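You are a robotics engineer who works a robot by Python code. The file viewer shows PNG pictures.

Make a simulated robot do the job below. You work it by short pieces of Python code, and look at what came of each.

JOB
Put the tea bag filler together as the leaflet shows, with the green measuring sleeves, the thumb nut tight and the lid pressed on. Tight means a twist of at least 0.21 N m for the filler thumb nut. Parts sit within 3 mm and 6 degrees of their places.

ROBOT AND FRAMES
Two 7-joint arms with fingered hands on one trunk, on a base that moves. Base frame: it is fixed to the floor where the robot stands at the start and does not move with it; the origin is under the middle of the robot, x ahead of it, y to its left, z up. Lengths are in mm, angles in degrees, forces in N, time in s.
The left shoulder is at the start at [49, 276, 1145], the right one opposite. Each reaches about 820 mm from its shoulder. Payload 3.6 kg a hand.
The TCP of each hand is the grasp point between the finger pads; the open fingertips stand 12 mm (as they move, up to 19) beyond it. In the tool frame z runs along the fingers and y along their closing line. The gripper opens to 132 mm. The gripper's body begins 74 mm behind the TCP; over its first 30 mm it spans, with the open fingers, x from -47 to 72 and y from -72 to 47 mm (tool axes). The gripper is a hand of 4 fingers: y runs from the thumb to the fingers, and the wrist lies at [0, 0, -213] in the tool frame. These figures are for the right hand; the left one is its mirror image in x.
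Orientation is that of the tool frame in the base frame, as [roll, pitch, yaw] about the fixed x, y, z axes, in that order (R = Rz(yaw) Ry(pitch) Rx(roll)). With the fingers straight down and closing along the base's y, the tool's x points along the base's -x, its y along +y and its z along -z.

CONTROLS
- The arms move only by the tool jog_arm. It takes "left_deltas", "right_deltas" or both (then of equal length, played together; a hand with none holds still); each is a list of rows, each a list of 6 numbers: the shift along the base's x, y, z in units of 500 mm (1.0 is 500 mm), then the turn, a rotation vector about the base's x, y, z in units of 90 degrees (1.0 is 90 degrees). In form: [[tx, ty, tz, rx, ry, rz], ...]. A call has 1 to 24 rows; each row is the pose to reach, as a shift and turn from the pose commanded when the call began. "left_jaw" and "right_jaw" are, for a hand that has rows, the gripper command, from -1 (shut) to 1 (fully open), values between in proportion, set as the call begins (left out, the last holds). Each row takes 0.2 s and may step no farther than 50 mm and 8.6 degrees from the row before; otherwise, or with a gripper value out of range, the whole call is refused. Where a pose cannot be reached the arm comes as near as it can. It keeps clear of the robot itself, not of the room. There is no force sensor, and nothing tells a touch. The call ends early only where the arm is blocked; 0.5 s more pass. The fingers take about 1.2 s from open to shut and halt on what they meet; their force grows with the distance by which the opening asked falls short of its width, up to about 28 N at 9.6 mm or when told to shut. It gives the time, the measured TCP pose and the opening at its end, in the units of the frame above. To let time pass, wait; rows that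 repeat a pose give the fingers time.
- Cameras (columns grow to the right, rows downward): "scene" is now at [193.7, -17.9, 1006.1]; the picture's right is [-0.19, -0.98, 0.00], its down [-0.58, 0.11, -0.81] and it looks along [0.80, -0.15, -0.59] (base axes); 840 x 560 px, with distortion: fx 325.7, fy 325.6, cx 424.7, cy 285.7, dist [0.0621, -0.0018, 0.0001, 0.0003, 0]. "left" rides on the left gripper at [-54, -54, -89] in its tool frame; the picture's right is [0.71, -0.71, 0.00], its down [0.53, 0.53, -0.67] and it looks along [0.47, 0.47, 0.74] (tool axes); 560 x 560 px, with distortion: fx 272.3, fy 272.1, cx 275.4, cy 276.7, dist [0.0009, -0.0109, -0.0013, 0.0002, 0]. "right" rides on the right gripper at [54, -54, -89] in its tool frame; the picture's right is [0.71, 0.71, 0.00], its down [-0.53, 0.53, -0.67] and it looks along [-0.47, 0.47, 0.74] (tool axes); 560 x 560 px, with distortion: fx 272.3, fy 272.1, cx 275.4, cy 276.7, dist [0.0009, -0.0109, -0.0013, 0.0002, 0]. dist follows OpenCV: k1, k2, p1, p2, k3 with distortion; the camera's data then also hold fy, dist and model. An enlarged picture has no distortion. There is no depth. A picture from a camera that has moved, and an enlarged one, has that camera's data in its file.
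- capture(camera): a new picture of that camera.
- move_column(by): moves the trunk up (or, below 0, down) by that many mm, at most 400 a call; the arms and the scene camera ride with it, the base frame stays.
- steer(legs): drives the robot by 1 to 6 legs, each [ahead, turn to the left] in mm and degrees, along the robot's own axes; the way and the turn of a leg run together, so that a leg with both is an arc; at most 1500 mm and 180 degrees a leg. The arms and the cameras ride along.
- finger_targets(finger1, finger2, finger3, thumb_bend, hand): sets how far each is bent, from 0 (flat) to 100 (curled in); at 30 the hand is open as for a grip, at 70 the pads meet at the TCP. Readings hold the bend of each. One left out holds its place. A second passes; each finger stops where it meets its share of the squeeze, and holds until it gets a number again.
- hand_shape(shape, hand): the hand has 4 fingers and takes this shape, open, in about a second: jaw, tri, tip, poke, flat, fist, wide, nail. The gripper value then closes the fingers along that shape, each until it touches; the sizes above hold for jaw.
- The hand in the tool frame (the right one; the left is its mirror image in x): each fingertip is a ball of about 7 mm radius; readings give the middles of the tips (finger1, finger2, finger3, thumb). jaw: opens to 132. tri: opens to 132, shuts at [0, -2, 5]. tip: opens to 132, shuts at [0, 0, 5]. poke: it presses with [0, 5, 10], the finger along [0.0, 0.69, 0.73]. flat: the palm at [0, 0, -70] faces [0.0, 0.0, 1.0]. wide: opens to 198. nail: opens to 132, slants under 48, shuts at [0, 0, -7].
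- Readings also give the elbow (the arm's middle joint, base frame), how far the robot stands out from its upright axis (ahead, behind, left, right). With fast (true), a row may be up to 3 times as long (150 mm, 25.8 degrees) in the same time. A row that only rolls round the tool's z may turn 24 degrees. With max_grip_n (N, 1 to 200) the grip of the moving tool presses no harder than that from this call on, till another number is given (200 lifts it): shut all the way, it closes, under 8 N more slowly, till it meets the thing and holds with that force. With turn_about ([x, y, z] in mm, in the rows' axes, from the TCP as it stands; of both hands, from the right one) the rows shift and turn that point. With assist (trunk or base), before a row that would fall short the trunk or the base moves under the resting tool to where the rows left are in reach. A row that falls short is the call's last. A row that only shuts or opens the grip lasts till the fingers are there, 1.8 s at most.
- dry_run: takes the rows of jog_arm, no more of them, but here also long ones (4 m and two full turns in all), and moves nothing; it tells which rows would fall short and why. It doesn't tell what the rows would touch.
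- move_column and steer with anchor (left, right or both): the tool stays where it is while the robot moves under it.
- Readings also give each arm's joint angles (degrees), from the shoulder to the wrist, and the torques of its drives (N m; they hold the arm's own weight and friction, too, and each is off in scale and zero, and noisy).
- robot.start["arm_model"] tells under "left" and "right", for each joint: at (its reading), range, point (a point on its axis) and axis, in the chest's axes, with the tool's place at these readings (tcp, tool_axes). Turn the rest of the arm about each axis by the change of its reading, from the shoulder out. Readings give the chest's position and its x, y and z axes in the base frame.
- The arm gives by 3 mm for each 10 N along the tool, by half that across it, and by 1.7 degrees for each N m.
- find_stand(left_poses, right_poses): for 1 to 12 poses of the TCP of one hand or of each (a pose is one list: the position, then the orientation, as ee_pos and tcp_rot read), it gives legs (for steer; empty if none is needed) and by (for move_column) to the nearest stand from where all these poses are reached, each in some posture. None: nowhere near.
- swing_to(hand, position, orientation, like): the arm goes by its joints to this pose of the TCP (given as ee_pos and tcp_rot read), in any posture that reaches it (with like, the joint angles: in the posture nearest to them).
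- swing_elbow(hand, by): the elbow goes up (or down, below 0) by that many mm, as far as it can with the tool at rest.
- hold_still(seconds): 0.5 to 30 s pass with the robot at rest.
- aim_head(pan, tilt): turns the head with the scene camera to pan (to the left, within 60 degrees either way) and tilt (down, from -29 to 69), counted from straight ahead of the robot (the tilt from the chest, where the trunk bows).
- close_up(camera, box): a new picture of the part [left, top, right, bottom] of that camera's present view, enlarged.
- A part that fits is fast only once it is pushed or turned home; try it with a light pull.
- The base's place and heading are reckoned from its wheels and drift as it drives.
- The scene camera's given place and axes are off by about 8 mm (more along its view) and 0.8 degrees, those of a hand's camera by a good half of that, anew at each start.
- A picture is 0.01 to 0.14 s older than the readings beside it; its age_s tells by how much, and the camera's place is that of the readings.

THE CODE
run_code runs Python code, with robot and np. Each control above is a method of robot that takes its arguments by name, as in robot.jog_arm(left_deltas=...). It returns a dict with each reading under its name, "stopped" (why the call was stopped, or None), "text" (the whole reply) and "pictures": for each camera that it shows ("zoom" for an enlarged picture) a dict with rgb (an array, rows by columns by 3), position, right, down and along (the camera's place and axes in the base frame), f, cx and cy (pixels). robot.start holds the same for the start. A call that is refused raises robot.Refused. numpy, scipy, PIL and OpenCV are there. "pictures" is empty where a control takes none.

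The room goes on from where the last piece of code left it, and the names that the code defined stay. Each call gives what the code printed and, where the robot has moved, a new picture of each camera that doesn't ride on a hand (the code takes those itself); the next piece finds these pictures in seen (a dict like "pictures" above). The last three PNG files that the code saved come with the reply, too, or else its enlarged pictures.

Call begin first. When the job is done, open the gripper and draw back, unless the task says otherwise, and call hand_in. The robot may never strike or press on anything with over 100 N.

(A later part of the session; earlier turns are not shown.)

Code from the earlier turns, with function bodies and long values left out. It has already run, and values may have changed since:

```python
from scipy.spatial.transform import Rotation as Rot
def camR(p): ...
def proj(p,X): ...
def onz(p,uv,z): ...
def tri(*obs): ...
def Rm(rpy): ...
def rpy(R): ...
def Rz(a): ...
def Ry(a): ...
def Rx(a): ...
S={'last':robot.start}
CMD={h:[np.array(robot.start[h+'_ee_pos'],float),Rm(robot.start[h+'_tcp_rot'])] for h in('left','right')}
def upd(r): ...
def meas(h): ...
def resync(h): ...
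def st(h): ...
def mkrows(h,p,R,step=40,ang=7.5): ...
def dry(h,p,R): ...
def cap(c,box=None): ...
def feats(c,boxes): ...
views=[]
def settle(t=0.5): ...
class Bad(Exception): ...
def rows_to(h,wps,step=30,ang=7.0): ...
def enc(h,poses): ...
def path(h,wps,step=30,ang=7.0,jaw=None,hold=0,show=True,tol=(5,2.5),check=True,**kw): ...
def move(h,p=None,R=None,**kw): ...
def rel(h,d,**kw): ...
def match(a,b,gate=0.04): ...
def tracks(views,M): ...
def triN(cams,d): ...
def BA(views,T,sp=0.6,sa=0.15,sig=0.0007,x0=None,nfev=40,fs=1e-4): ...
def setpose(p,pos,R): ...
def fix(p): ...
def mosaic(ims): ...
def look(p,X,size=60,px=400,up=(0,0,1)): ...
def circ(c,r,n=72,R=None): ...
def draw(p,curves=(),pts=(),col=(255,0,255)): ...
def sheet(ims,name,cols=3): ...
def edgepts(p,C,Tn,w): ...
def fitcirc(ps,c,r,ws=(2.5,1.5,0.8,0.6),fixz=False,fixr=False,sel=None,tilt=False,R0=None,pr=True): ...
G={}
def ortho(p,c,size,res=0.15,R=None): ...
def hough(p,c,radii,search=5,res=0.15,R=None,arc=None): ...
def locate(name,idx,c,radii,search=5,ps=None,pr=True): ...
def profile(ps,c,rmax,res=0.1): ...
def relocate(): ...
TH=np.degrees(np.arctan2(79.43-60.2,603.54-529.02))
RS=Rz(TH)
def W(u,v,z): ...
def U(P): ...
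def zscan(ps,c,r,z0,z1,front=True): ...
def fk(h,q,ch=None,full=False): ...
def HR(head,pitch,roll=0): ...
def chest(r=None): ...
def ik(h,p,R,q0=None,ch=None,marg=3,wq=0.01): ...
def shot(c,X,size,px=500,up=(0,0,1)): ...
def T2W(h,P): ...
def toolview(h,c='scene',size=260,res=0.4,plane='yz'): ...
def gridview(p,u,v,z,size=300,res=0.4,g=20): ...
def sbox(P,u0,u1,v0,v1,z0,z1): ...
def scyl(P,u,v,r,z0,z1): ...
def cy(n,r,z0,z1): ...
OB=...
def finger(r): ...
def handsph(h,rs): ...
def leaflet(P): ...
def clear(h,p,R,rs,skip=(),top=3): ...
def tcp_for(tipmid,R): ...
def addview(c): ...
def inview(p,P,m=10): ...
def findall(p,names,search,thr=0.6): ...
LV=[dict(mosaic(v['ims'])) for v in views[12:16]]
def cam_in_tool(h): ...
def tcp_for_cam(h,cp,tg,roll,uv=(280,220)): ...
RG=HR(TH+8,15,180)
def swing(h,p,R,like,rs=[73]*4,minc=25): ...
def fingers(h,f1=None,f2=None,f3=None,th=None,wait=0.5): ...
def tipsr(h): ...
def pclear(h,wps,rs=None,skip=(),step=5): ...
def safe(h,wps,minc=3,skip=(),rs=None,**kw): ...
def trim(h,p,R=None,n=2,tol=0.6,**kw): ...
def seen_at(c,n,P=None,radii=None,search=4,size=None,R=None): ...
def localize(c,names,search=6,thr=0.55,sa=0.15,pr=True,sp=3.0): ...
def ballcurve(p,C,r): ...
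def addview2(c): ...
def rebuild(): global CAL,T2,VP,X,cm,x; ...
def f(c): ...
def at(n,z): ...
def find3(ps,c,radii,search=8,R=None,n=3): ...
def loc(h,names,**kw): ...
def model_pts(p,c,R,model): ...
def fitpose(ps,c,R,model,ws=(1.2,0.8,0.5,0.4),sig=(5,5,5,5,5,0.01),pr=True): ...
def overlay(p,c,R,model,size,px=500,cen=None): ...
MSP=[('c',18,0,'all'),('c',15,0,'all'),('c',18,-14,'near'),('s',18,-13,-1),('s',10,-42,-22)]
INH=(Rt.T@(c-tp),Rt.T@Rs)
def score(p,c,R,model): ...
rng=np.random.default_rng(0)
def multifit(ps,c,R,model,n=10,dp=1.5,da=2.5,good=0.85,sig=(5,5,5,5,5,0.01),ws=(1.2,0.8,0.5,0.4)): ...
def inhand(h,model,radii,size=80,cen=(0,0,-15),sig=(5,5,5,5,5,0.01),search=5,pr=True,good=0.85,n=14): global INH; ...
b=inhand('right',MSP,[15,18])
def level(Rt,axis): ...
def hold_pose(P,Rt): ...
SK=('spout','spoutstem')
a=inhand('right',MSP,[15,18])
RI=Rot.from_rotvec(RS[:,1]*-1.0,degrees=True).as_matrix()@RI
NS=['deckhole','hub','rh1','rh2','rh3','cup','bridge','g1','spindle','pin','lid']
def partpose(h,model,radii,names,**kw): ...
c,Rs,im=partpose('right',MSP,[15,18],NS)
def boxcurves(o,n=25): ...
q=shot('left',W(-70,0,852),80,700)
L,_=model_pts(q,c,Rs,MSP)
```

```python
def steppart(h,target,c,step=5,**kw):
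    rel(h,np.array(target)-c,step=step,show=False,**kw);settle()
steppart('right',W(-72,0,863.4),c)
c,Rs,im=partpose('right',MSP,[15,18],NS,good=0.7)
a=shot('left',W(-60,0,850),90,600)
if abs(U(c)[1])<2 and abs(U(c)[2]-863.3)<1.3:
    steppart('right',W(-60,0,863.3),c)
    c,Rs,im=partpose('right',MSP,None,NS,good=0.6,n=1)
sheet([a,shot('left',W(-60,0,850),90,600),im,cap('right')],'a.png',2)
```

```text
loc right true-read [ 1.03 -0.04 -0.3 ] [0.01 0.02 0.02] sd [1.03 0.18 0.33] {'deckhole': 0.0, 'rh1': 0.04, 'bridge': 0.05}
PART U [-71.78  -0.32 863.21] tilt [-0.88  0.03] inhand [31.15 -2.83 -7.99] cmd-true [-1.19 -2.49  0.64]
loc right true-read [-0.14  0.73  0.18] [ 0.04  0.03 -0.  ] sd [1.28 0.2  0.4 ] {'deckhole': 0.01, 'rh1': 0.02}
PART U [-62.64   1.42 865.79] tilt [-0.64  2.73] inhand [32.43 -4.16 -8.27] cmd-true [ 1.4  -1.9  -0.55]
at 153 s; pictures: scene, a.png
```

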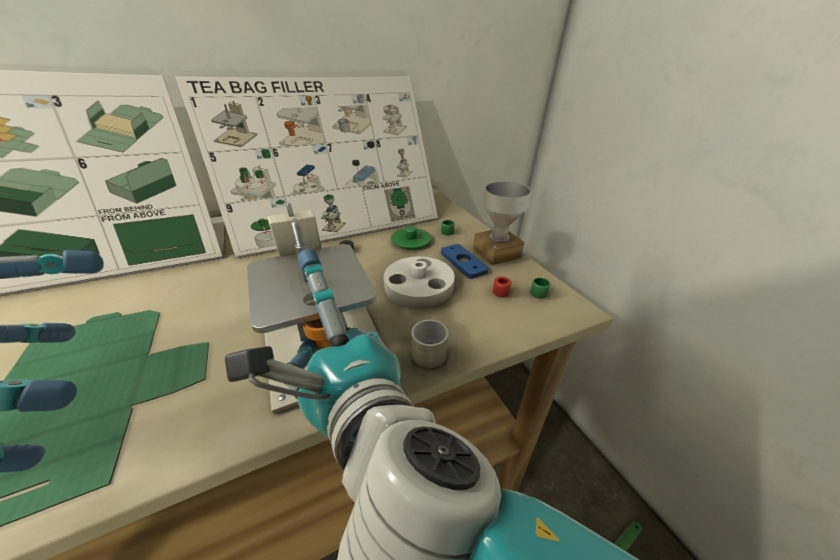

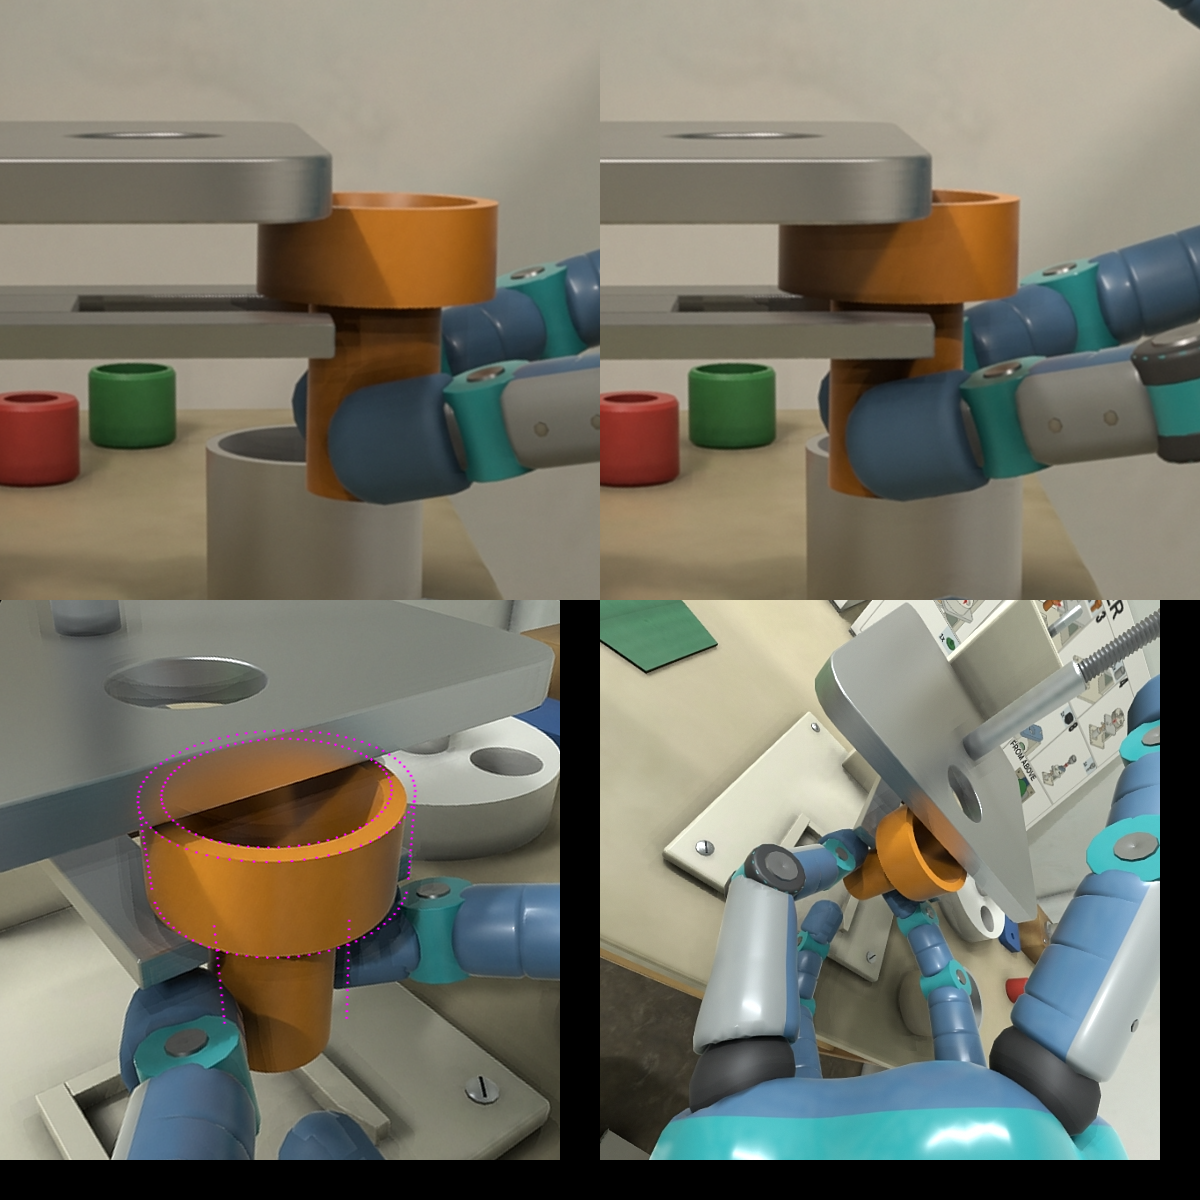

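```python
MSPn=[('c',18,0,'near'),('c',15,0,'near'),('c',18,-14,'near'),('s',18,-13,-3),('s',10,-42,-22)]
def fixl(z,d):
    return setpose(z,z['position']+d,camR(z))
tt,Rt=loc('right',NS,search=4);dR=tt-meas('right')[0]
zr=fixl(shot('right',W(-60,0,848),80)['src'],dR)
zl0=shot('left',W(-60,0,848),90)['src']
# left camera offset from the stand's own edges
def model_pts(p,c,R,model):
    o=(p['position']-c)@R;P=[];Tn=[]
    for m in model:
        if m[0]=='l':
            a,b=np.array(m[1],float),np.array(m[2],float);n=m[3] if len(m)>3 else 16
            P.append(a+(b-a)*np.linspace(0,1,n)[:,None]);Tn.append(np.tile((b-a)/np.linalg.norm(b-a),(n,1)));continue
        off=np.array(m[4]) if len(m)>4 else np.zeros(3);oo=o-off;a0=np.arctan2(oo[1],oo[0]);dist=np.hypot(oo[0],oo[1])
        if m[0]=='c':
            a=a0+{'all':np.linspace(0,2*np.pi,80,endpoint=False),'near':np.linspace(-1.25,1.25,36),'far':np.pi+np.linspace(-1.25,1.25,36)}[m[3]]
            P.append(off+np.c_[m[1]*np.cos(a),m[1]*np.sin(a),m[2]+0*a]);Tn.append(np.c_[-np.sin(a),np.cos(a),0*a])
        elif m[0]=='s' and dist>m[1]*1.05:
            z=np.linspace(m[2],m[3],14)
            for sg in(-1,1):
                a=a0+sg*np.arccos(m[1]/dist);P.append(off+np.c_[m[1]*np.cos(a)+0*z,m[1]*np.sin(a)+0*z,z]);Tn.append(np.c_[0*z,0*z,1+0*z])
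    return np.vstack(P),np.vstack(Tn)
MST=[('l',(-50,62,-8),(10,62,-8)),('l',(-50,-62,0),(-10,-62,0)),('s',6,8,30)]
def leftoff(model=MST,cen=(-20,0,870)):
    z=shot('left',W(*cen),130)['src'];c0=W(0,0,873)
    sc,c,R=multifit([z],c0+[0,0,1.5],RS,model,sig=(3,0.1,3,.001,.001,.001),n=8);print('left offset',c0-c,sc);return c0-c
dL=leftoff();zl=fixl(zl0,dL)
MM={'right':MSPn,'left':[('c',18,-14,'near'),('s',18,-13,-5),('s',10,-42,-36)]}
sc,c,Rs=multifit([zr,zl],W(-60,0,863.3),np.eye(3),MM,n=20,dp=1,da=1,good=0.7);print(sc,U(c),np.degrees((RS.T@Rs[:,2])[:2]))
sheet([overlay(zr,c,Rs,MSPn,80,600,c-[0,0,15]),overlay(zl,c,Rs,MM['left'],80,600,c-[0,0,15])],'a.png')
```

```text
loc right true-read [-0.14  0.73  0.19] [ 0.04  0.03 -0.  ] sd [1.28 0.2  0.4 ] {'deckhole': 0.01, 'rh1': 0.02}
left offset [ 2.42  0.06 -1.64] 0.7666666666666667
0.533271474019088 [-60.49   0.7  863.95] [-0.53 -0.34]
at 153 s; pictures: a.png
```

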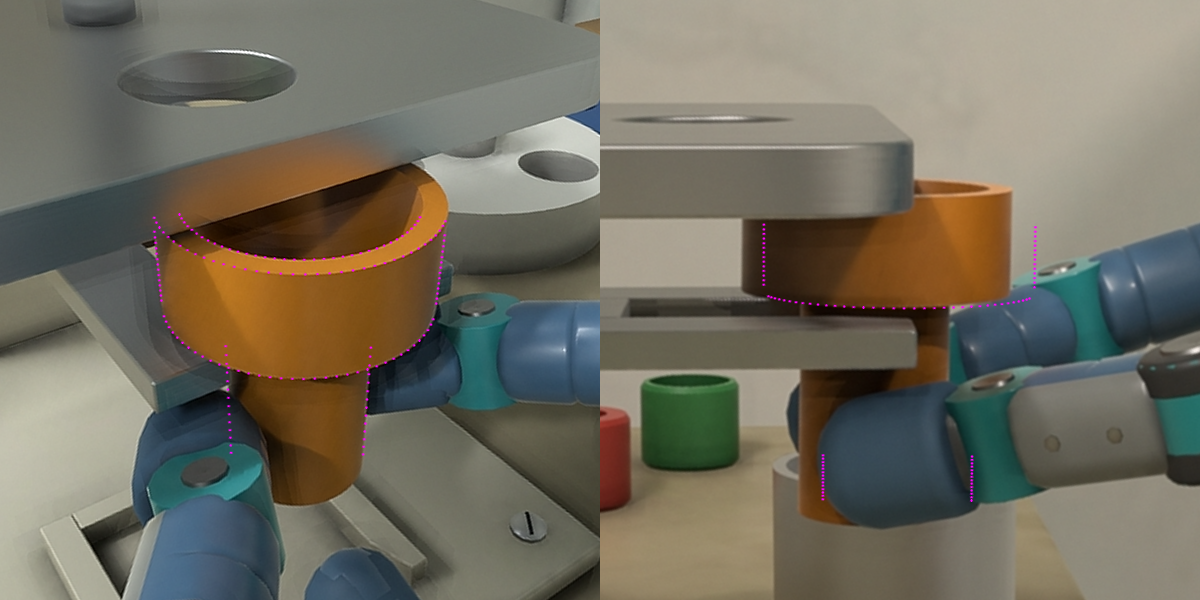

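```python
dL=np.array([-0.55,-0.15,-1.64])
def spoutnow(u):
    tt,Rt=loc('right',NS,search=4,pr=False);zr=fixl(shot('right',W(u,0,848),80)['src'],tt-meas('right')[0]);zl=fixl(shot('left',W(u,0,848),90)['src'],dL)
    MM={'right':[('c',18,-14,'near'),('s',18,-13,-8),('s',10,-42,-22)],'left':[('c',18,-14,'near'),('s',18,-13,-5)]}
    sc,c,Rs=multifit([zr,zl],W(u,0,863),np.eye(3),MM,n=20,dp=1,da=1,good=0.7,sig=(5,5,5,1,1,.01));print('spout',round(sc,2),U(c),np.degrees((RS.T@Rs[:,2])[:2]),S['last']['right_fingertips'])
    return c,[overlay(zr,c,Rs,MM['right'],80,600,c-[0,0,15]),overlay(zl,c,Rs,MM['left'],80,600,c-[0,0,15])]
steppart('right',W(-48,0,863.1),c,step=4)
c,ims=spoutnow(-48)
sheet(ims,'a.png')
```

```text
spout 0.66 [-47.81   0.36 862.9 ] [-0.98  0.11] [[96.3, 0.6, -9.7], [0.0, 9.5, 4.6], [-37.0, 0.3, 5.0], [-0.6, -18.1, 5.3]]
at 155 s; pictures: scene, a.png
```

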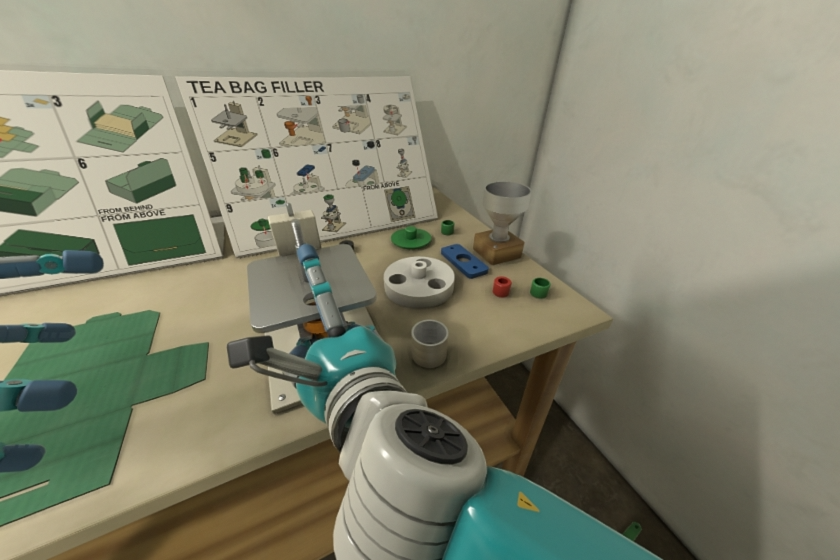

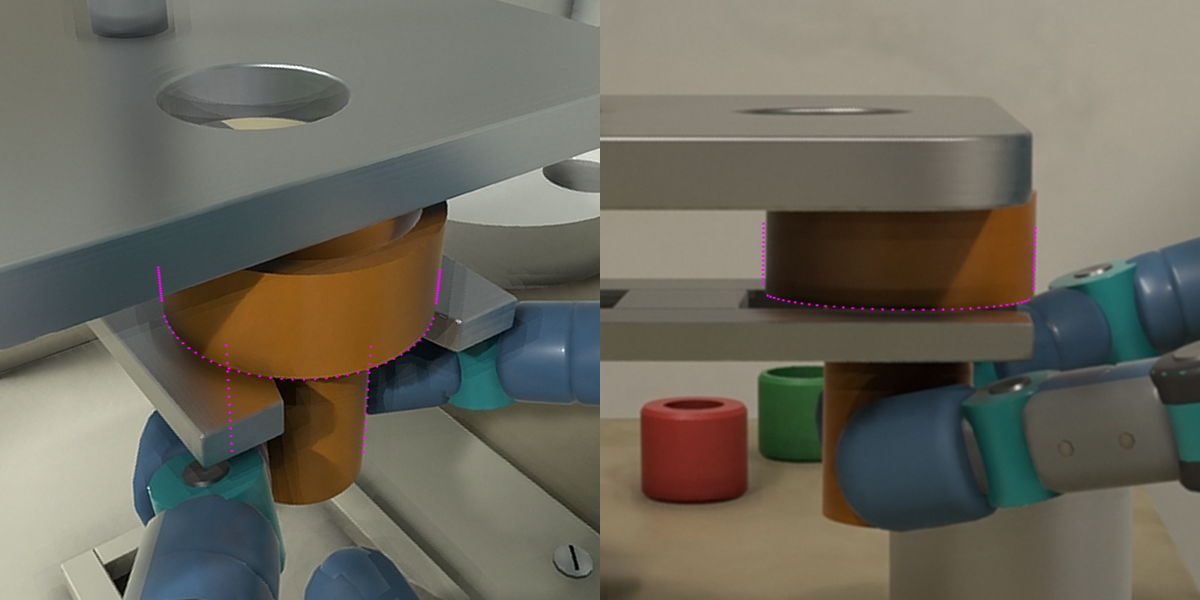

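```python
steppart('right',W(-37,0,862.5),c,step=3)
c,ims=spoutnow(-37)
sheet(ims,'a.png')
```

```text
spout 0.49 [-37.47  -0.22 863.33] [-2.8   1.02] [[96.3, 0.6, -9.7], [0.0, 9.5, 4.6], [-37.0, 0.3, 5.0], [-0.6, -18.1, 5.3]]
at 157 s; pictures: scene, a.png
```

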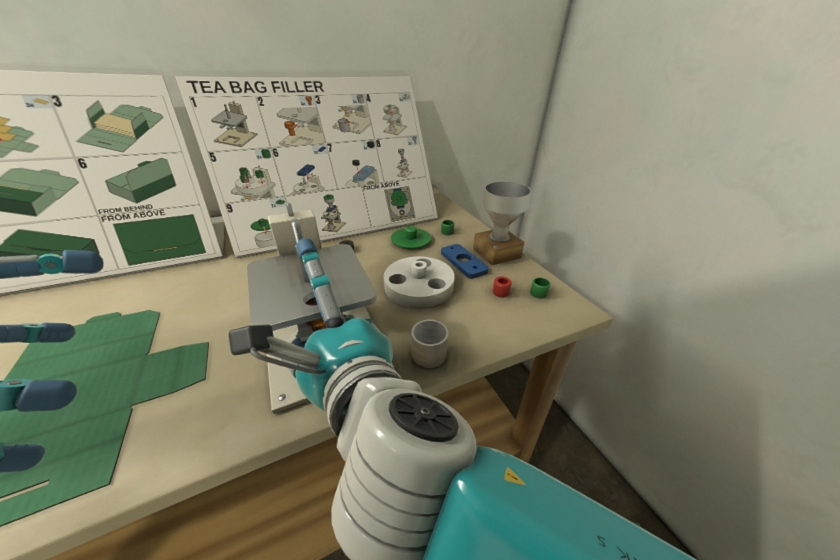

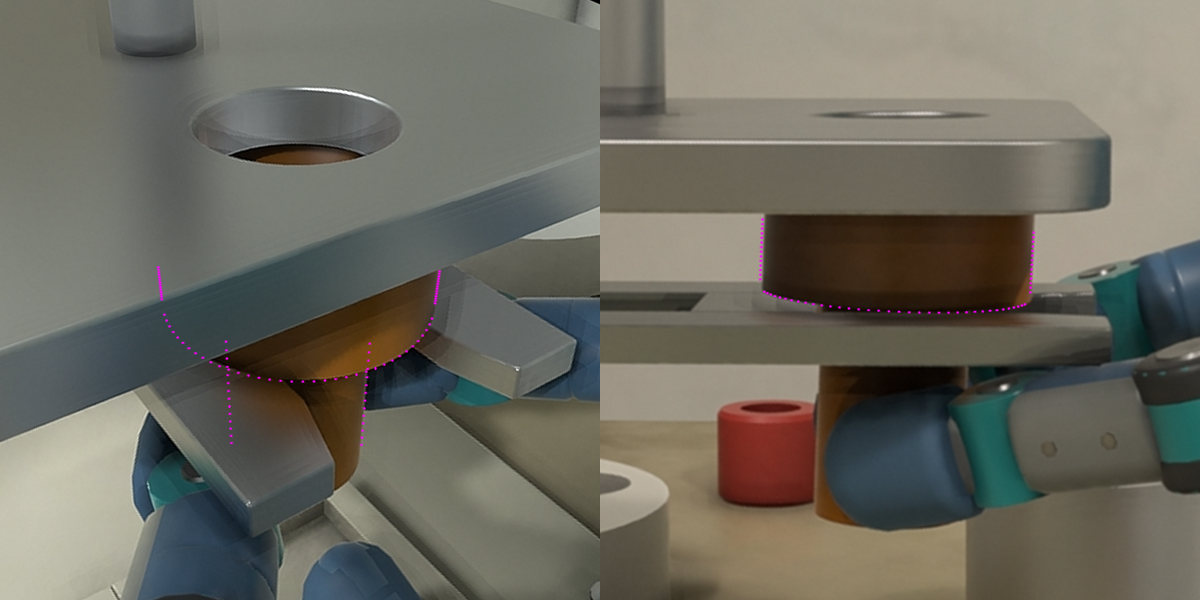

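```python
rel('right',[0,0,-0.7],show=False)
fingers('right',f2=64,th=60,wait=0.5)
fingers('right',f2=55,th=55,wait=1)
OB['spout']=('c',-37,0,18,848,862);OB['spoutstem']=('c',-37,0,10,818,848)
p0=CMD['right'][0].copy();uu=RS[:,0]
safe('right',[(p0-5*uu+[0,0,-2],RI),(p0-70*uu+[0,0,-2],RI)],minc=1,step=10);settle()
c,ims=spoutnow(-37)
sheet(ims+[shot('scene',W(-37,0,830),140,600)],'a.png')
```

```text
tips [[96.3, 0.6, -9.7], [0.1, 17.5, 5.2], [-37.0, 0.3, 5.0], [0.2, -23.9, 5.5]] bend [6.0, 64.0, 52.0, 60.0]
tips [[96.3, 0.6, -9.7], [0.3, 31.3, 5.1], [-37.0, 0.3, 5.0], [0.5, -31.3, 4.8]] bend [6.0, 55.0, 52.0, 55.0]
clear [(6.3, 'forkL', 'th'), (7.8, 'spoutstem', 'th'), (10.9, 'plate', 'f3'), (11.0, 'spindle', 'f1')]
t=163.2 right pos [425.4  25.4 826.6] rot [177.8 -73.6  20.7] err [ 0.6  -0.83 -0.18] [ 0.07 -0.08  0.12] w 86.9 
   q [  0.3   1.9 -53.   97.8 -57.4 -40.5 150. ] tau [ 4.09 -3.26 -0.75  5.39 -0.5   0.19  0.11] bend [6.0, 55.0, 52.0, 55.0]
spout 0.66 [-36.86   0.03 862.06] [-0.39  0.02] [[96.3, 0.6, -9.7], [0.3, 31.3, 5.1], [-37.0, 0.3, 5.0], [0.5, -31.3, 4.8]]
at 164 s; pictures: scene, a.png
```

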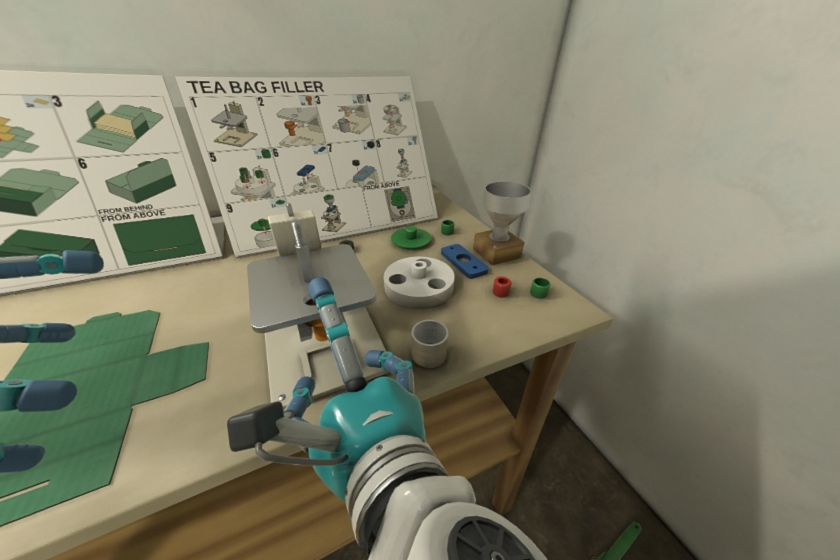

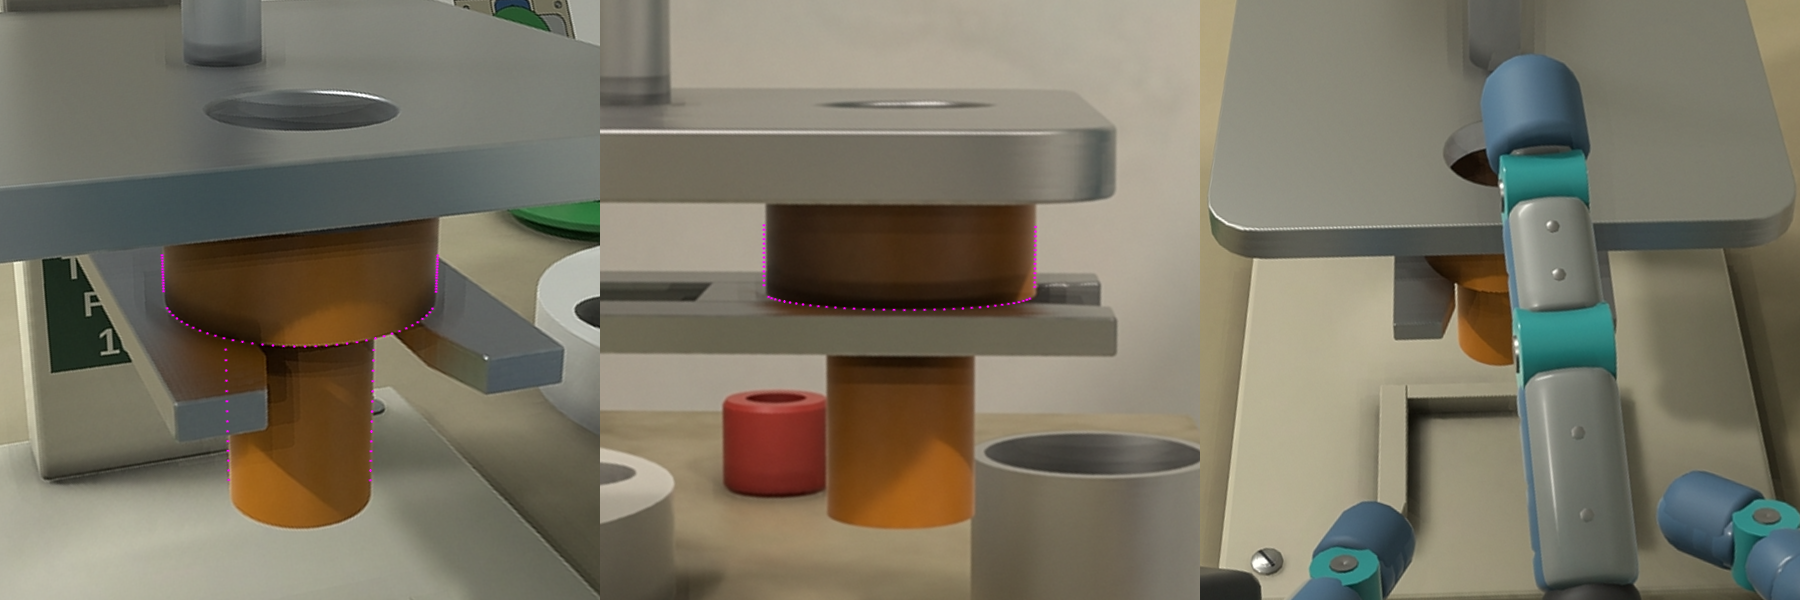

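```python
for pt in [20,25,30,35,38]:
  for gz in [26,34]:
    R=HR(TH+0,pt,180)
    s=f"{pt} {gz} pick {clear('right',tcp_for(at('cup',761+gz),R),R,[97,42,97,42],('cup',),1)}"
    for u in(-58,-48,-37): s+=f" | {u} {clear('right',tcp_for(W(u,0,769+gz),R),R,[97,32,97,32],('cup',),2)}"
    print(s)
```

```text
20 26 pick [(12.1, 'plate', 'th')] | -58 [(4.0, 'table', 'f3'), (6.7, 'deck', 'f1')] | -48 [(-5.0, 'table', 'f3'), (2.2, 'deck', 'f1')] | -37 [(-13.4, 'table', 'f3'), (-2.3, 'deck', 'f1')]
20 34 pick [(13.9, 'table', 'f3')] | -58 [(0.6, 'table', 'f3'), (13.7, 'deck', 'f1')] | -48 [(-7.6, 'table', 'f3'), (9.6, 'deck', 'f1')] | -37 [(-15.9, 'table', 'f3'), (4.7, 'deck', 'f1')]
25 26 pick [(12.3, 'plate', 'th')] | -58 [(4.4, 'deck', 'f1'), (6.5, 'table', 'f3')] | -48 [(-2.5, 'table', 'f3'), (0.7, 'deck', 'f1')] | -37 [(-11.5, 'table', 'f3'), (-3.8, 'deck', 'f1')]
25 34 pick [(15.9, 'table', 'f3')] | -58 [(2.6, 'table', 'f3'), (11.7, 'deck', 'f1')] | -48 [(-4.7, 'table', 'f3'), (7.4, 'spindle', 'f1')] | -37 [(-13.5, 'table', 'f3'), (-3.6, 'spindle', 'f1')]
30 26 pick [(12.5, 'plate', 'th')] | -58 [(2.5, 'deck', 'f1'), (8.4, 'table', 'f3')] | -48 [(-0.7, 'spindle', 'f1'), (-0.1, 'deck', 'f1')] | -37 [(-11.7, 'spindle', 'f1'), (-9.3, 'table', 'f3')]
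30 34 pick [(16.9, 'table', 'f3')] | -58 [(3.5, 'table', 'f3'), (9.3, 'spindle', 'f1')] | -48 [(-4.2, 'table', 'f3'), (-0.7, 'spindle', 'f1')] | -37 [(-11.7, 'spindle', 'f1'), (-11.4, 'table', 'f3')]
35 26 pick [(12.5, 'plate', 'th')] | -58 [(1.3, 'deck', 'f1'), (1.4, 'spindle', 'f1')] | -48 [(-8.6, 'spindle', 'f1'), (-1.5, 'deck', 'f1')] | -37 [(-12.5, 'spindle', 'f1'), (-7.1, 'table', 'f3')]
35 34 pick [(18.6, 'table', 'f3')] | -58 [(1.4, 'spindle', 'f1'), (5.6, 'table', 'f3')] | -48 [(-8.6, 'spindle', 'f1'), (-3.1, 'table', 'f3')] | -37 [(-12.5, 'spindle', 'f1'), (-11.2, 'table', 'f3')]
38 26 pick [(12.5, 'plate', 'th')] | -58 [(-3.1, 'spindle', 'f1'), (0.4, 'deck', 'f1')] | -48 [(-13.1, 'spindle', 'f1'), (-1.5, 'deck', 'f1')] | -37 [(-13.2, 'spindle', 'f1'), (-7.2, 'table', 'f3')]
38 34 pick [(19.9, 'plate', 'th')] | -58 [(-3.1, 'spindle', 'f1'), (7.8, 'table', 'f3')] | -48 [(-13.1, 'spindle', 'f1'), (-1.6, 'table', 'f3')] | -37 [(-13.2, 'spindle', 'f1'), (-10.6, 'table', 'f3')]
at 164 s; pictures: none, as the robot has not moved
```

```python
RC=HR(TH+2,25,180);dC=np.r_[RC[:2,2],0];dC/=np.linalg.norm(dC)
pk=tcp_for(at('cup',789),RC)
safe('right',[(W(-135,-10,850),RI),(pk-70*dC+[0,0,70],RC)],minc=8,step=20)
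print(clear('right',*CMD['right'],[98,73,98,73]),clear('right',*CMD['right'],[98,73,73,73]))
upd(robot.hand_shape(shape='tip',hand='right'));settle(1)
def jw(w): return w/66.0-1
move('right',jaw=jw(70),hold=4,max_grip_n=15);settle(1);print(S['last']['right_fingertips'])
safe('right',[(pk-70*dC,RC),(pk-25*dC,RC)],minc=4,step=15);settle()
NC=['cup','hub','rh1','rh2','rh3','bridge','g1','lid','g3','deckhole']
tt,Rt=loc('right',NC);print(pk-25*dC-tt)
sheet([cap('right')],'a.png')
```

```text
clear [(24.9, 'table', 'f3'), (38.7, 'forkR', 'f2'), (41.0, 'forkL', 'th'), (42.7, 'plate', 'f3')]
t=166.4 right pos [420.9 -96.  860.4] rot [-179.9  -65.1   16.1] err [-0.39 -0.15  0.39] [ 0.07 -0.08 -0.28] w 86.8 
   q [ -0.5  20.4 -46.9 122.1 -29.5 -53.  135.3] tau [ 5.5  -0.39  1.09  4.67 -0.33  0.39  0.08] bend [6.0, 55.0, 52.0, 55.0]
[(72.0, 'deck', 'th'), (73.7, 'table', 'f3'), (75.0, 'forkR', 'th')] [(55.7, 'table', 'f3'), (70.4, 'cup', 'f3'), (72.0, 'deck', 'th')]
t=171.0 right pos [421.3 -96.1 860.4] rot [-179.8  -65.1   16.1] err [ 0.01 -0.25  0.39] [ 0.11 -0.07 -0.19] w 69.5 
   q [ -0.5  20.4 -46.9 122.1 -29.5 -53.  135.3] tau [ 4.57 -0.17  0.55  4.91 -0.43  0.3   0.06] bend [6.0, 49.0, 6.0, 49.0]
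[[96.0, 0.0, -9.2], [0.2, 41.6, 4.8], [-95.2, -0.3, -7.2], [0.1, -42.1, 5.0]]
clear [(17.9, 'cup', 'f2'), (20.4, 'table', 'f2'), (22.3, 'plate', 'th'), (52.0, 'deck', 'f1')]
t=174.1 right pos [464.6 -83.8 789.1] rot [-179.9  -65.2   16.1] err [ 0.16 -0.71 -0.91] [ 0.1  -0.18 -0.28] w 69.5 
   q [  2.6  14.4 -43.8 102.1 -34.2 -39.6 141. ] tau [ 6.71 -0.62  0.47  4.76 -0.31  0.26  0.03] bend [6.0, 49.0, 6.0, 49.0]
loc right true-read [ 0.68  0.5  -0.02] [0.03 0.04 0.02] sd [0.37 0.22 0.35] {'cup': 0.03, 'hub': 0.05, 'rh1': 0.04, 'rh3': 0.02, 'bridge': 0.06, 'lid': 0.17, 'g3': 0.1}
[-1.24  0.    1.13]
at 175 s; pictures: scene, a.png
```

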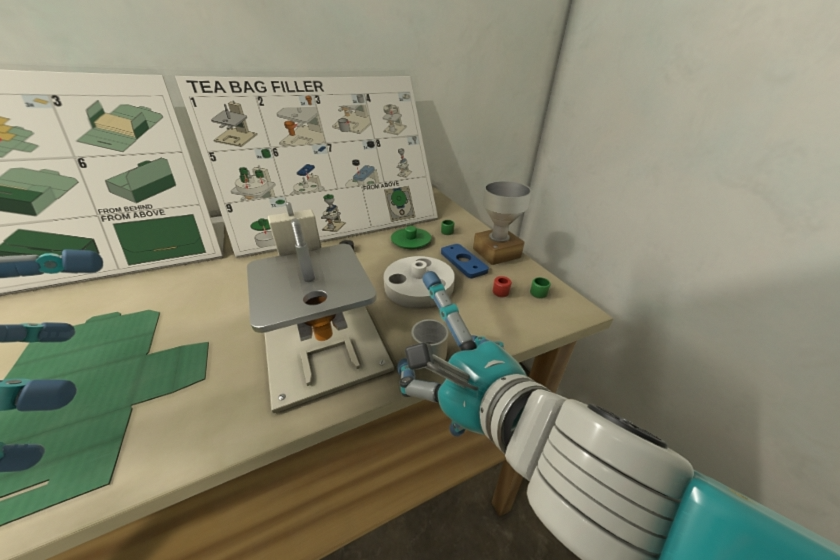

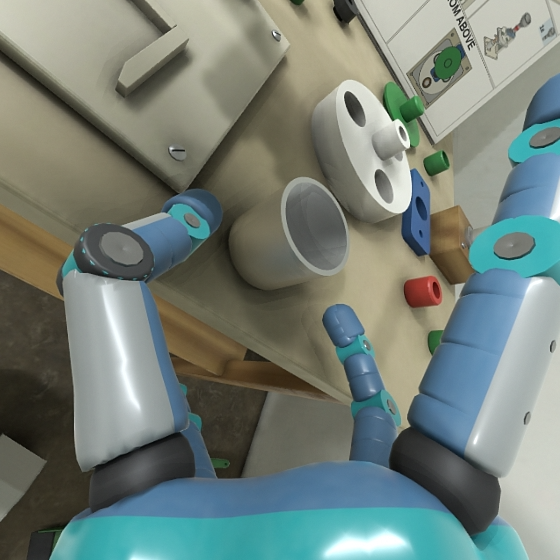

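```python
safe('right',[(CMD['right'][0]+(pk+1.0*dC-tt),RC)],minc=3,step=8);settle()
tt,Rt=loc('right',NC);e=pk+1.0*dC-tt;print('tool err',e@Rt)
assert np.abs(e@Rt).max()<2.5
move('right',jaw=jw(54),show=False);move('right',jaw=-1,max_grip_n=20,hold=3);settle();print(S['last']['right_fingertips'])
MCUP=[('c',23,0,'all'),('c',20.5,0,'all'),('s',23,-36,-2)]
INH=(Rt.T@(G['cup']-tt),Rt.T@np.eye(3))
a=inhand('right',MCUP,[20.5,23],size=90,cen=(0,0,-20),good=0.75)
rel('right',[0,0,12],step=6);settle()
b=inhand('right',MCUP,[20.5,23],size=90,cen=(0,0,-20),good=0.75)
sheet([a,b],'a.png')
```

```text
clear [(10.8, 'cup', 'f2'), (15.1, 'plate', 'th'), (17.0, 'table', 'f3'), (42.6, 'railR', 'th')]
t=175.8 right pos [488.1 -76.2 789.6] rot [-180.   -65.1   16.1] err [-0.03 -0.48 -1.55] [ 0.03 -0.1  -0.37] w 69.5 
   q [  7.   13.5 -43.7  98.1 -32.6 -39.7 141.9] tau [ 7.09 -1.14  0.85  4.66 -0.46  0.34  0.07] bend [6.0, 49.0, 6.0, 49.0]
loc right true-read [-0.8   0.41 -0.58] [ 0.11  0.04 -0.08] sd [0.27 0.22 0.32] {'cup': 0.0, 'hub': 0.03, 'rh1': 0.02, 'rh3': 0.02, 'bridge': 0.09, 'lid': 0.05, 'g3': 0.05}
tool err [2.05 0.68 1.56]
t=179.8 right pos [488.2 -75.2 790.7] rot [-179.9  -65.1   16. ] err [ 0.07  0.52 -0.45] [ 0.07 -0.08 -0.38] w 39.8 
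   q [  7.   13.6 -43.8  98.3 -32.5 -39.8 141.8] tau [ 7.91 -0.86  0.67  5.   -0.38  0.29  0.1 ] bend [22.0, 59.0, 17.0, 58.0]
[[76.1, 0.2, 4.3], [-0.1, 24.8, 5.3], [-84.1, 0.1, 0.2], [-0.6, -25.7, 4.7]]
  U [ -69.36 -121.29  803.67] tilt(u,v) [-0.33  0.21] in hand [12.43  0.97 -1.42] moved [-1.88  0.35 -1.18] turned 0.34 score 0.94
t=181.1 right pos [488.2 -75.6 802.3] rot [-180.   -65.    16.1] err [ 0.07  0.12 -0.85] [ 0.    0.   -0.37] w 39.8 
   q [  7.3  14.1 -43.9 100.7 -30.6 -42.  140.2] tau [ 8.96 -0.71  1.63  6.06 -0.72  0.55  0.03] bend [27.0, 59.0, 14.0, 58.0]
  U [ -70.48 -120.66  815.7 ] tilt(u,v) [-0.24  0.21] in hand [12.18 -0.1  -2.5 ] moved [-0.24 -1.07 -1.08] turned 0.1 score 0.93
at 182 s; pictures: scene, a.png
```

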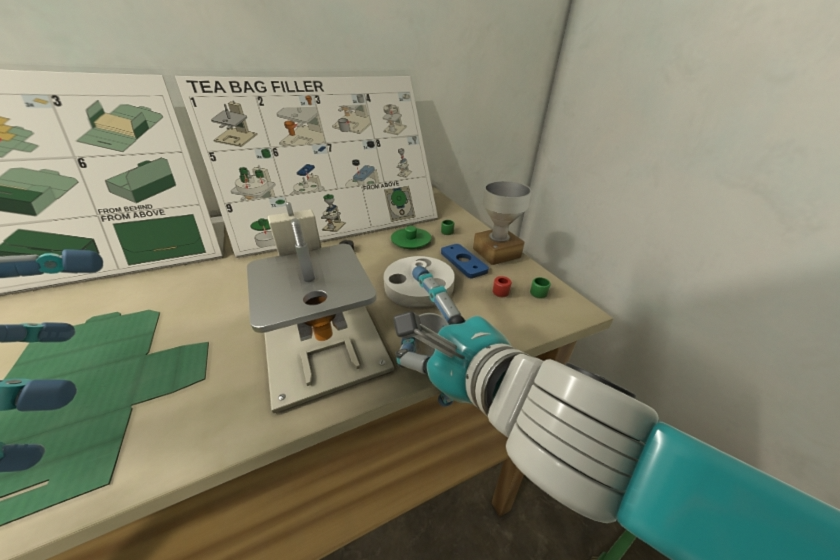

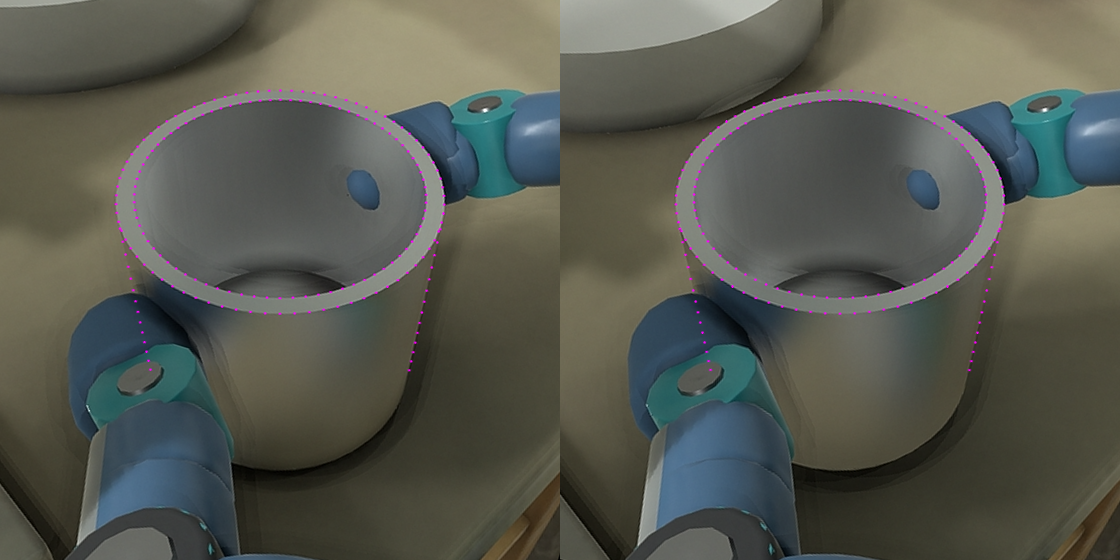

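```python
for i in range(2):
    settle(1);print(S['last']['right_fingertips'],S['last']['right_bend'])
RI=RC
for u in(-75,-66,-61): print(u,clear('right',*hold_pose(W(u,0,811.5),RI),tipsr('right'),('cup',),top=3))
sheet([cap('right'),shot('left',CMD['right'][0]-30*dC,300,560)],'a.png')
```

```text
[[76.1, 0.2, 4.3], [-0.1, 24.8, 5.3], [-87.5, -0.2, -2.4], [-0.6, -25.7, 4.7]] [27.0, 59.0, 14.0, 58.0]
[[76.1, 0.2, 4.3], [-0.1, 24.8, 5.3], [-87.5, -0.2, -2.4], [-0.6, -25.7, 4.7]] [27.0, 59.0, 14.0, 58.0]
-75 [(-12.0, 'deck', 'f1'), (-2.4, 'spout', 'f1'), (7.6, 'table', 'f3')]
-66 [(-12.0, 'deck', 'f1'), (-2.4, 'spout', 'f1'), (1.7, 'table', 'f3')]
-61 [(-12.0, 'deck', 'f1'), (-2.4, 'spout', 'f1'), (-1.5, 'table', 'f3')]
at 184 s; pictures: scene, a.png
```

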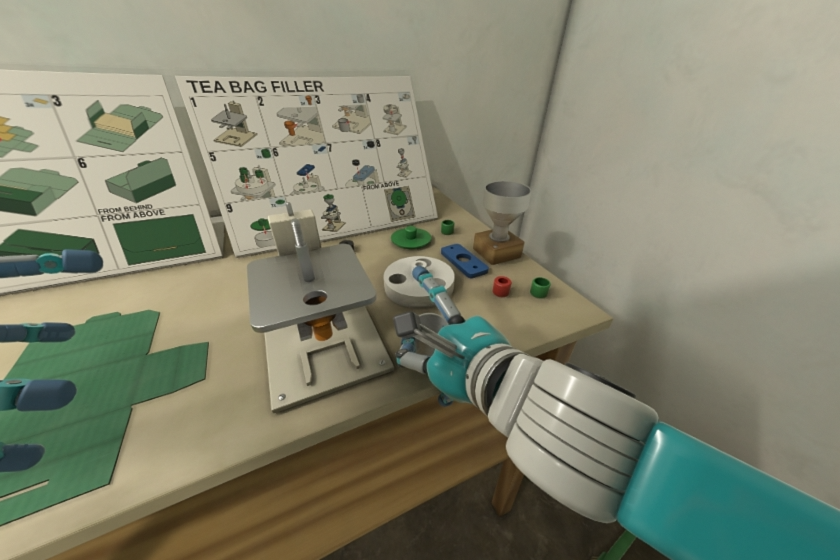

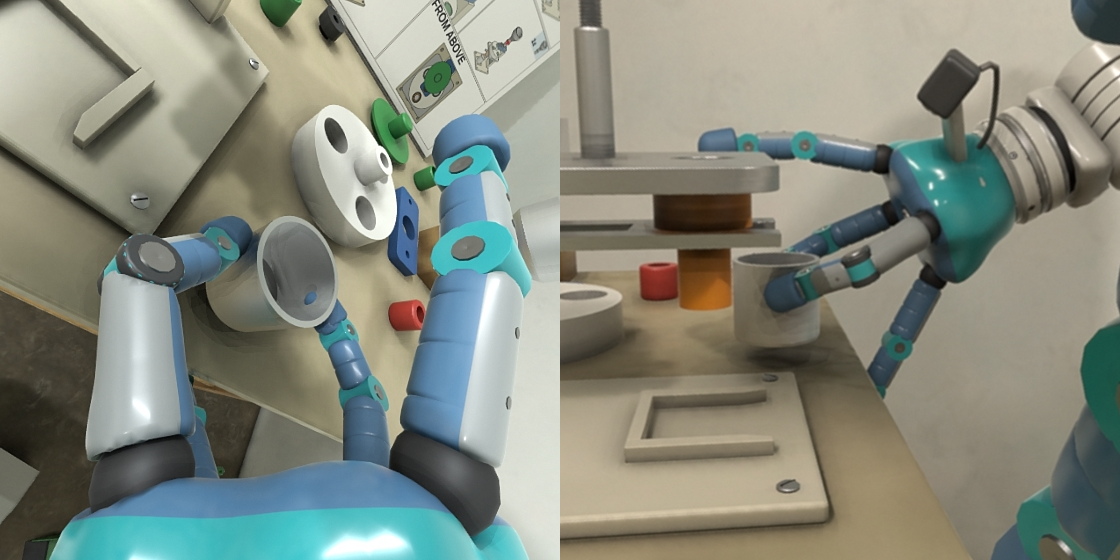

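```python
rel('right',[0,0,-11],step=6,show=False);settle()
fingers('right',f1=0,f3=0,wait=1.0)
a=inhand('right',MCUP,[20.5,23],size=90,cen=(0,0,-20),good=0.75)
rel('right',[0,0,11],step=6,show=False);settle(1)
b=inhand('right',MCUP,[20.5,23],size=90,cen=(0,0,-20),good=0.75);print(S['last']['right_fingertips'],S['last']['right_bend'])
for u in(-75,-66,-61): print(u,clear('right',*hold_pose(W(u,0,811.5),RI),tipsr('right'),('cup',),top=3))
sheet([a,b,shot('left',CMD['right'][0]-30*dC,300,560)],'a.png')
```

```text
tips [[99.8, 0.1, -12.1], [-0.1, 24.8, 5.3], [-98.8, -0.3, -12.3], [-0.6, -25.7, 4.7]] bend [0.0, 59.0, 0.0, 58.0]
  U [ -69.24 -120.    804.44] tilt(u,v) [-0.21  0.19] in hand [11.42 -0.09 -2.33] moved [-0.77  0.01  0.17] turned 0.03 score 0.93
  U [ -68.5  -120.68  815.34] tilt(u,v) [-0.36  0.2 ] in hand [13.69 -1.2  -0.76] moved [ 2.28 -1.11  1.57] turned 0.15 score 0.93
[[99.8, 0.1, -12.1], [-0.1, 24.8, 5.3], [-98.8, -0.3, -12.3], [-0.6, -25.7, 4.7]] [0.0, 59.0, 0.0, 58.0]
-75 [(10.9, 'deck', 'f1'), (18.6, 'railR', 'f2'), (19.7, 'railL', 'th')]
-66 [(9.7, 'deck', 'f1'), (14.1, 'table', 'f3'), (14.9, 'railR', 'f2')]
-61 [(7.7, 'deck', 'f1'), (10.2, 'table', 'f3'), (14.2, 'railR', 'f2')]
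at 188 s; pictures: scene, a.png
```

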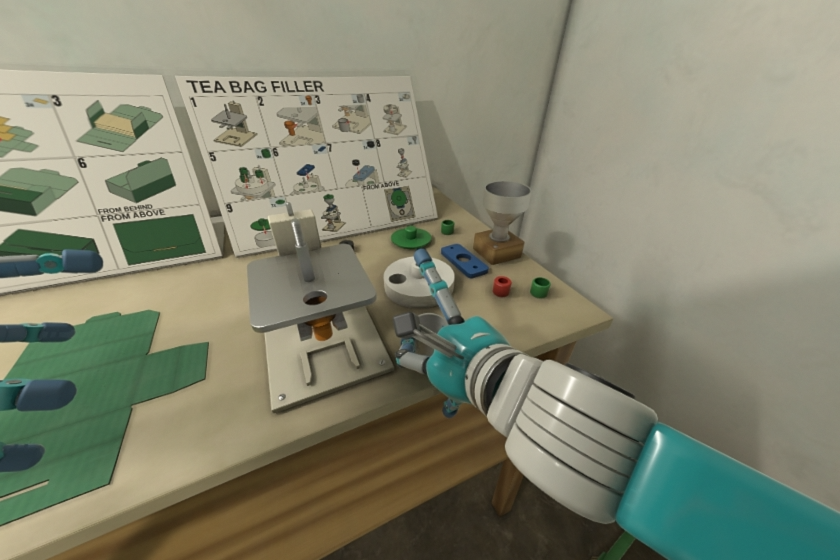

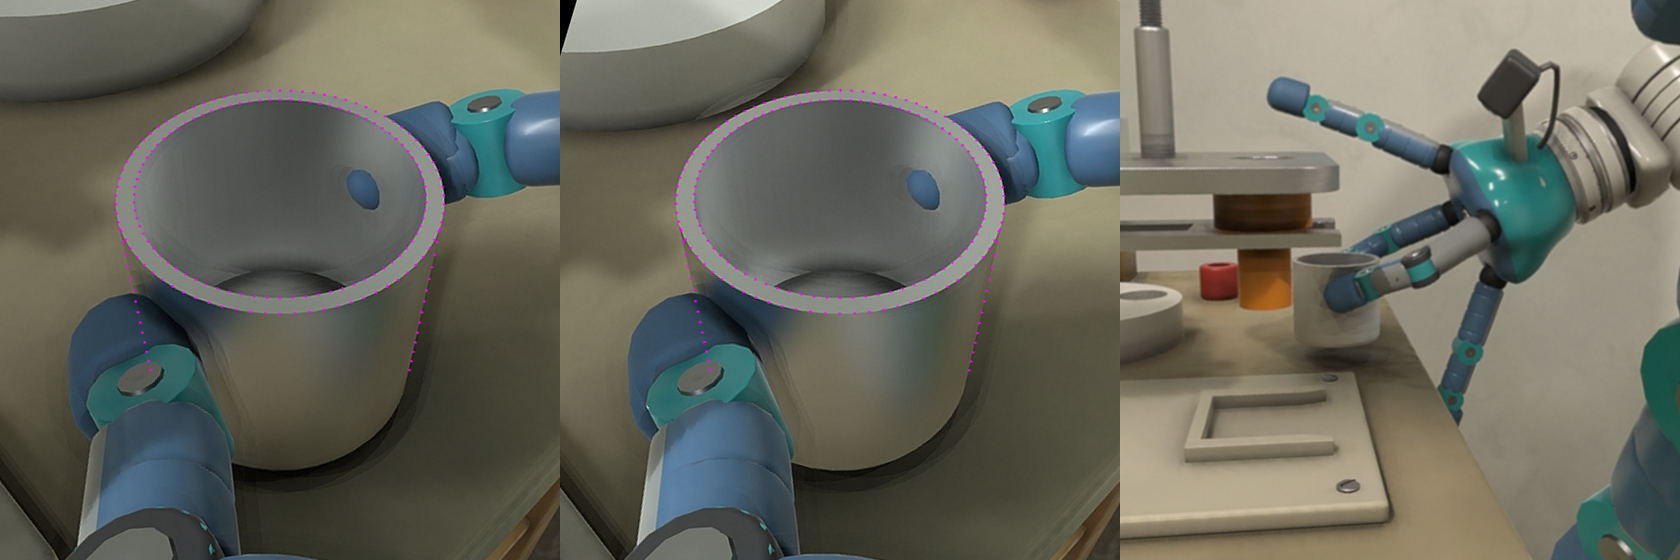

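```python
for h,vs in (('right',[(v['tcp'],v['pos'],v['R']) for v in views if v['cam']=='right']),('left',[(p['tcp'],np.array(p['position']),camR(p)) for p in LV])):
    P=np.array([t[1].T@(pos-t[0]) for t,pos,R in vs]);Rr=Rot.from_matrix([t[1].T@R for t,pos,R in vs])
    print(h,P.mean(0),P.std(0),Rr.mean().as_matrix().round(4).tolist(),(Rr*Rr.mean().inv()).as_rotvec(degrees=True).std(0))
def nomcam(h):
    s=1 if h=='right' else -1
    el=np.radians(NOMEL);al_=np.array([-s*np.sin(el)/2**.5,np.sin(el)/2**.5,np.cos(el)]);r=np.array([1,s,0])/2**.5
    return np.array([s*NOMP[0],-NOMP[0],NOMP[1]]),np.c_[r,np.cross(al_,r),al_]
```

```text
right [ 53.63 -53.74 -89.49] [1.04 0.66 0.89] [[0.7073, -0.526, -0.4722], [0.7069, 0.5256, 0.4733], [-0.0008, -0.6686, 0.7437]] [0.11 0.09 0.06]
left [-53.3  -54.85 -88.97] [0.57 1.09 0.71] [[0.7072, 0.5265, 0.4719], [-0.707, 0.5255, 0.4732], [0.0012, -0.6683, 0.7439]] [0.08 0.11 0.08]
at 188 s; pictures: none, as the robot has not moved
```

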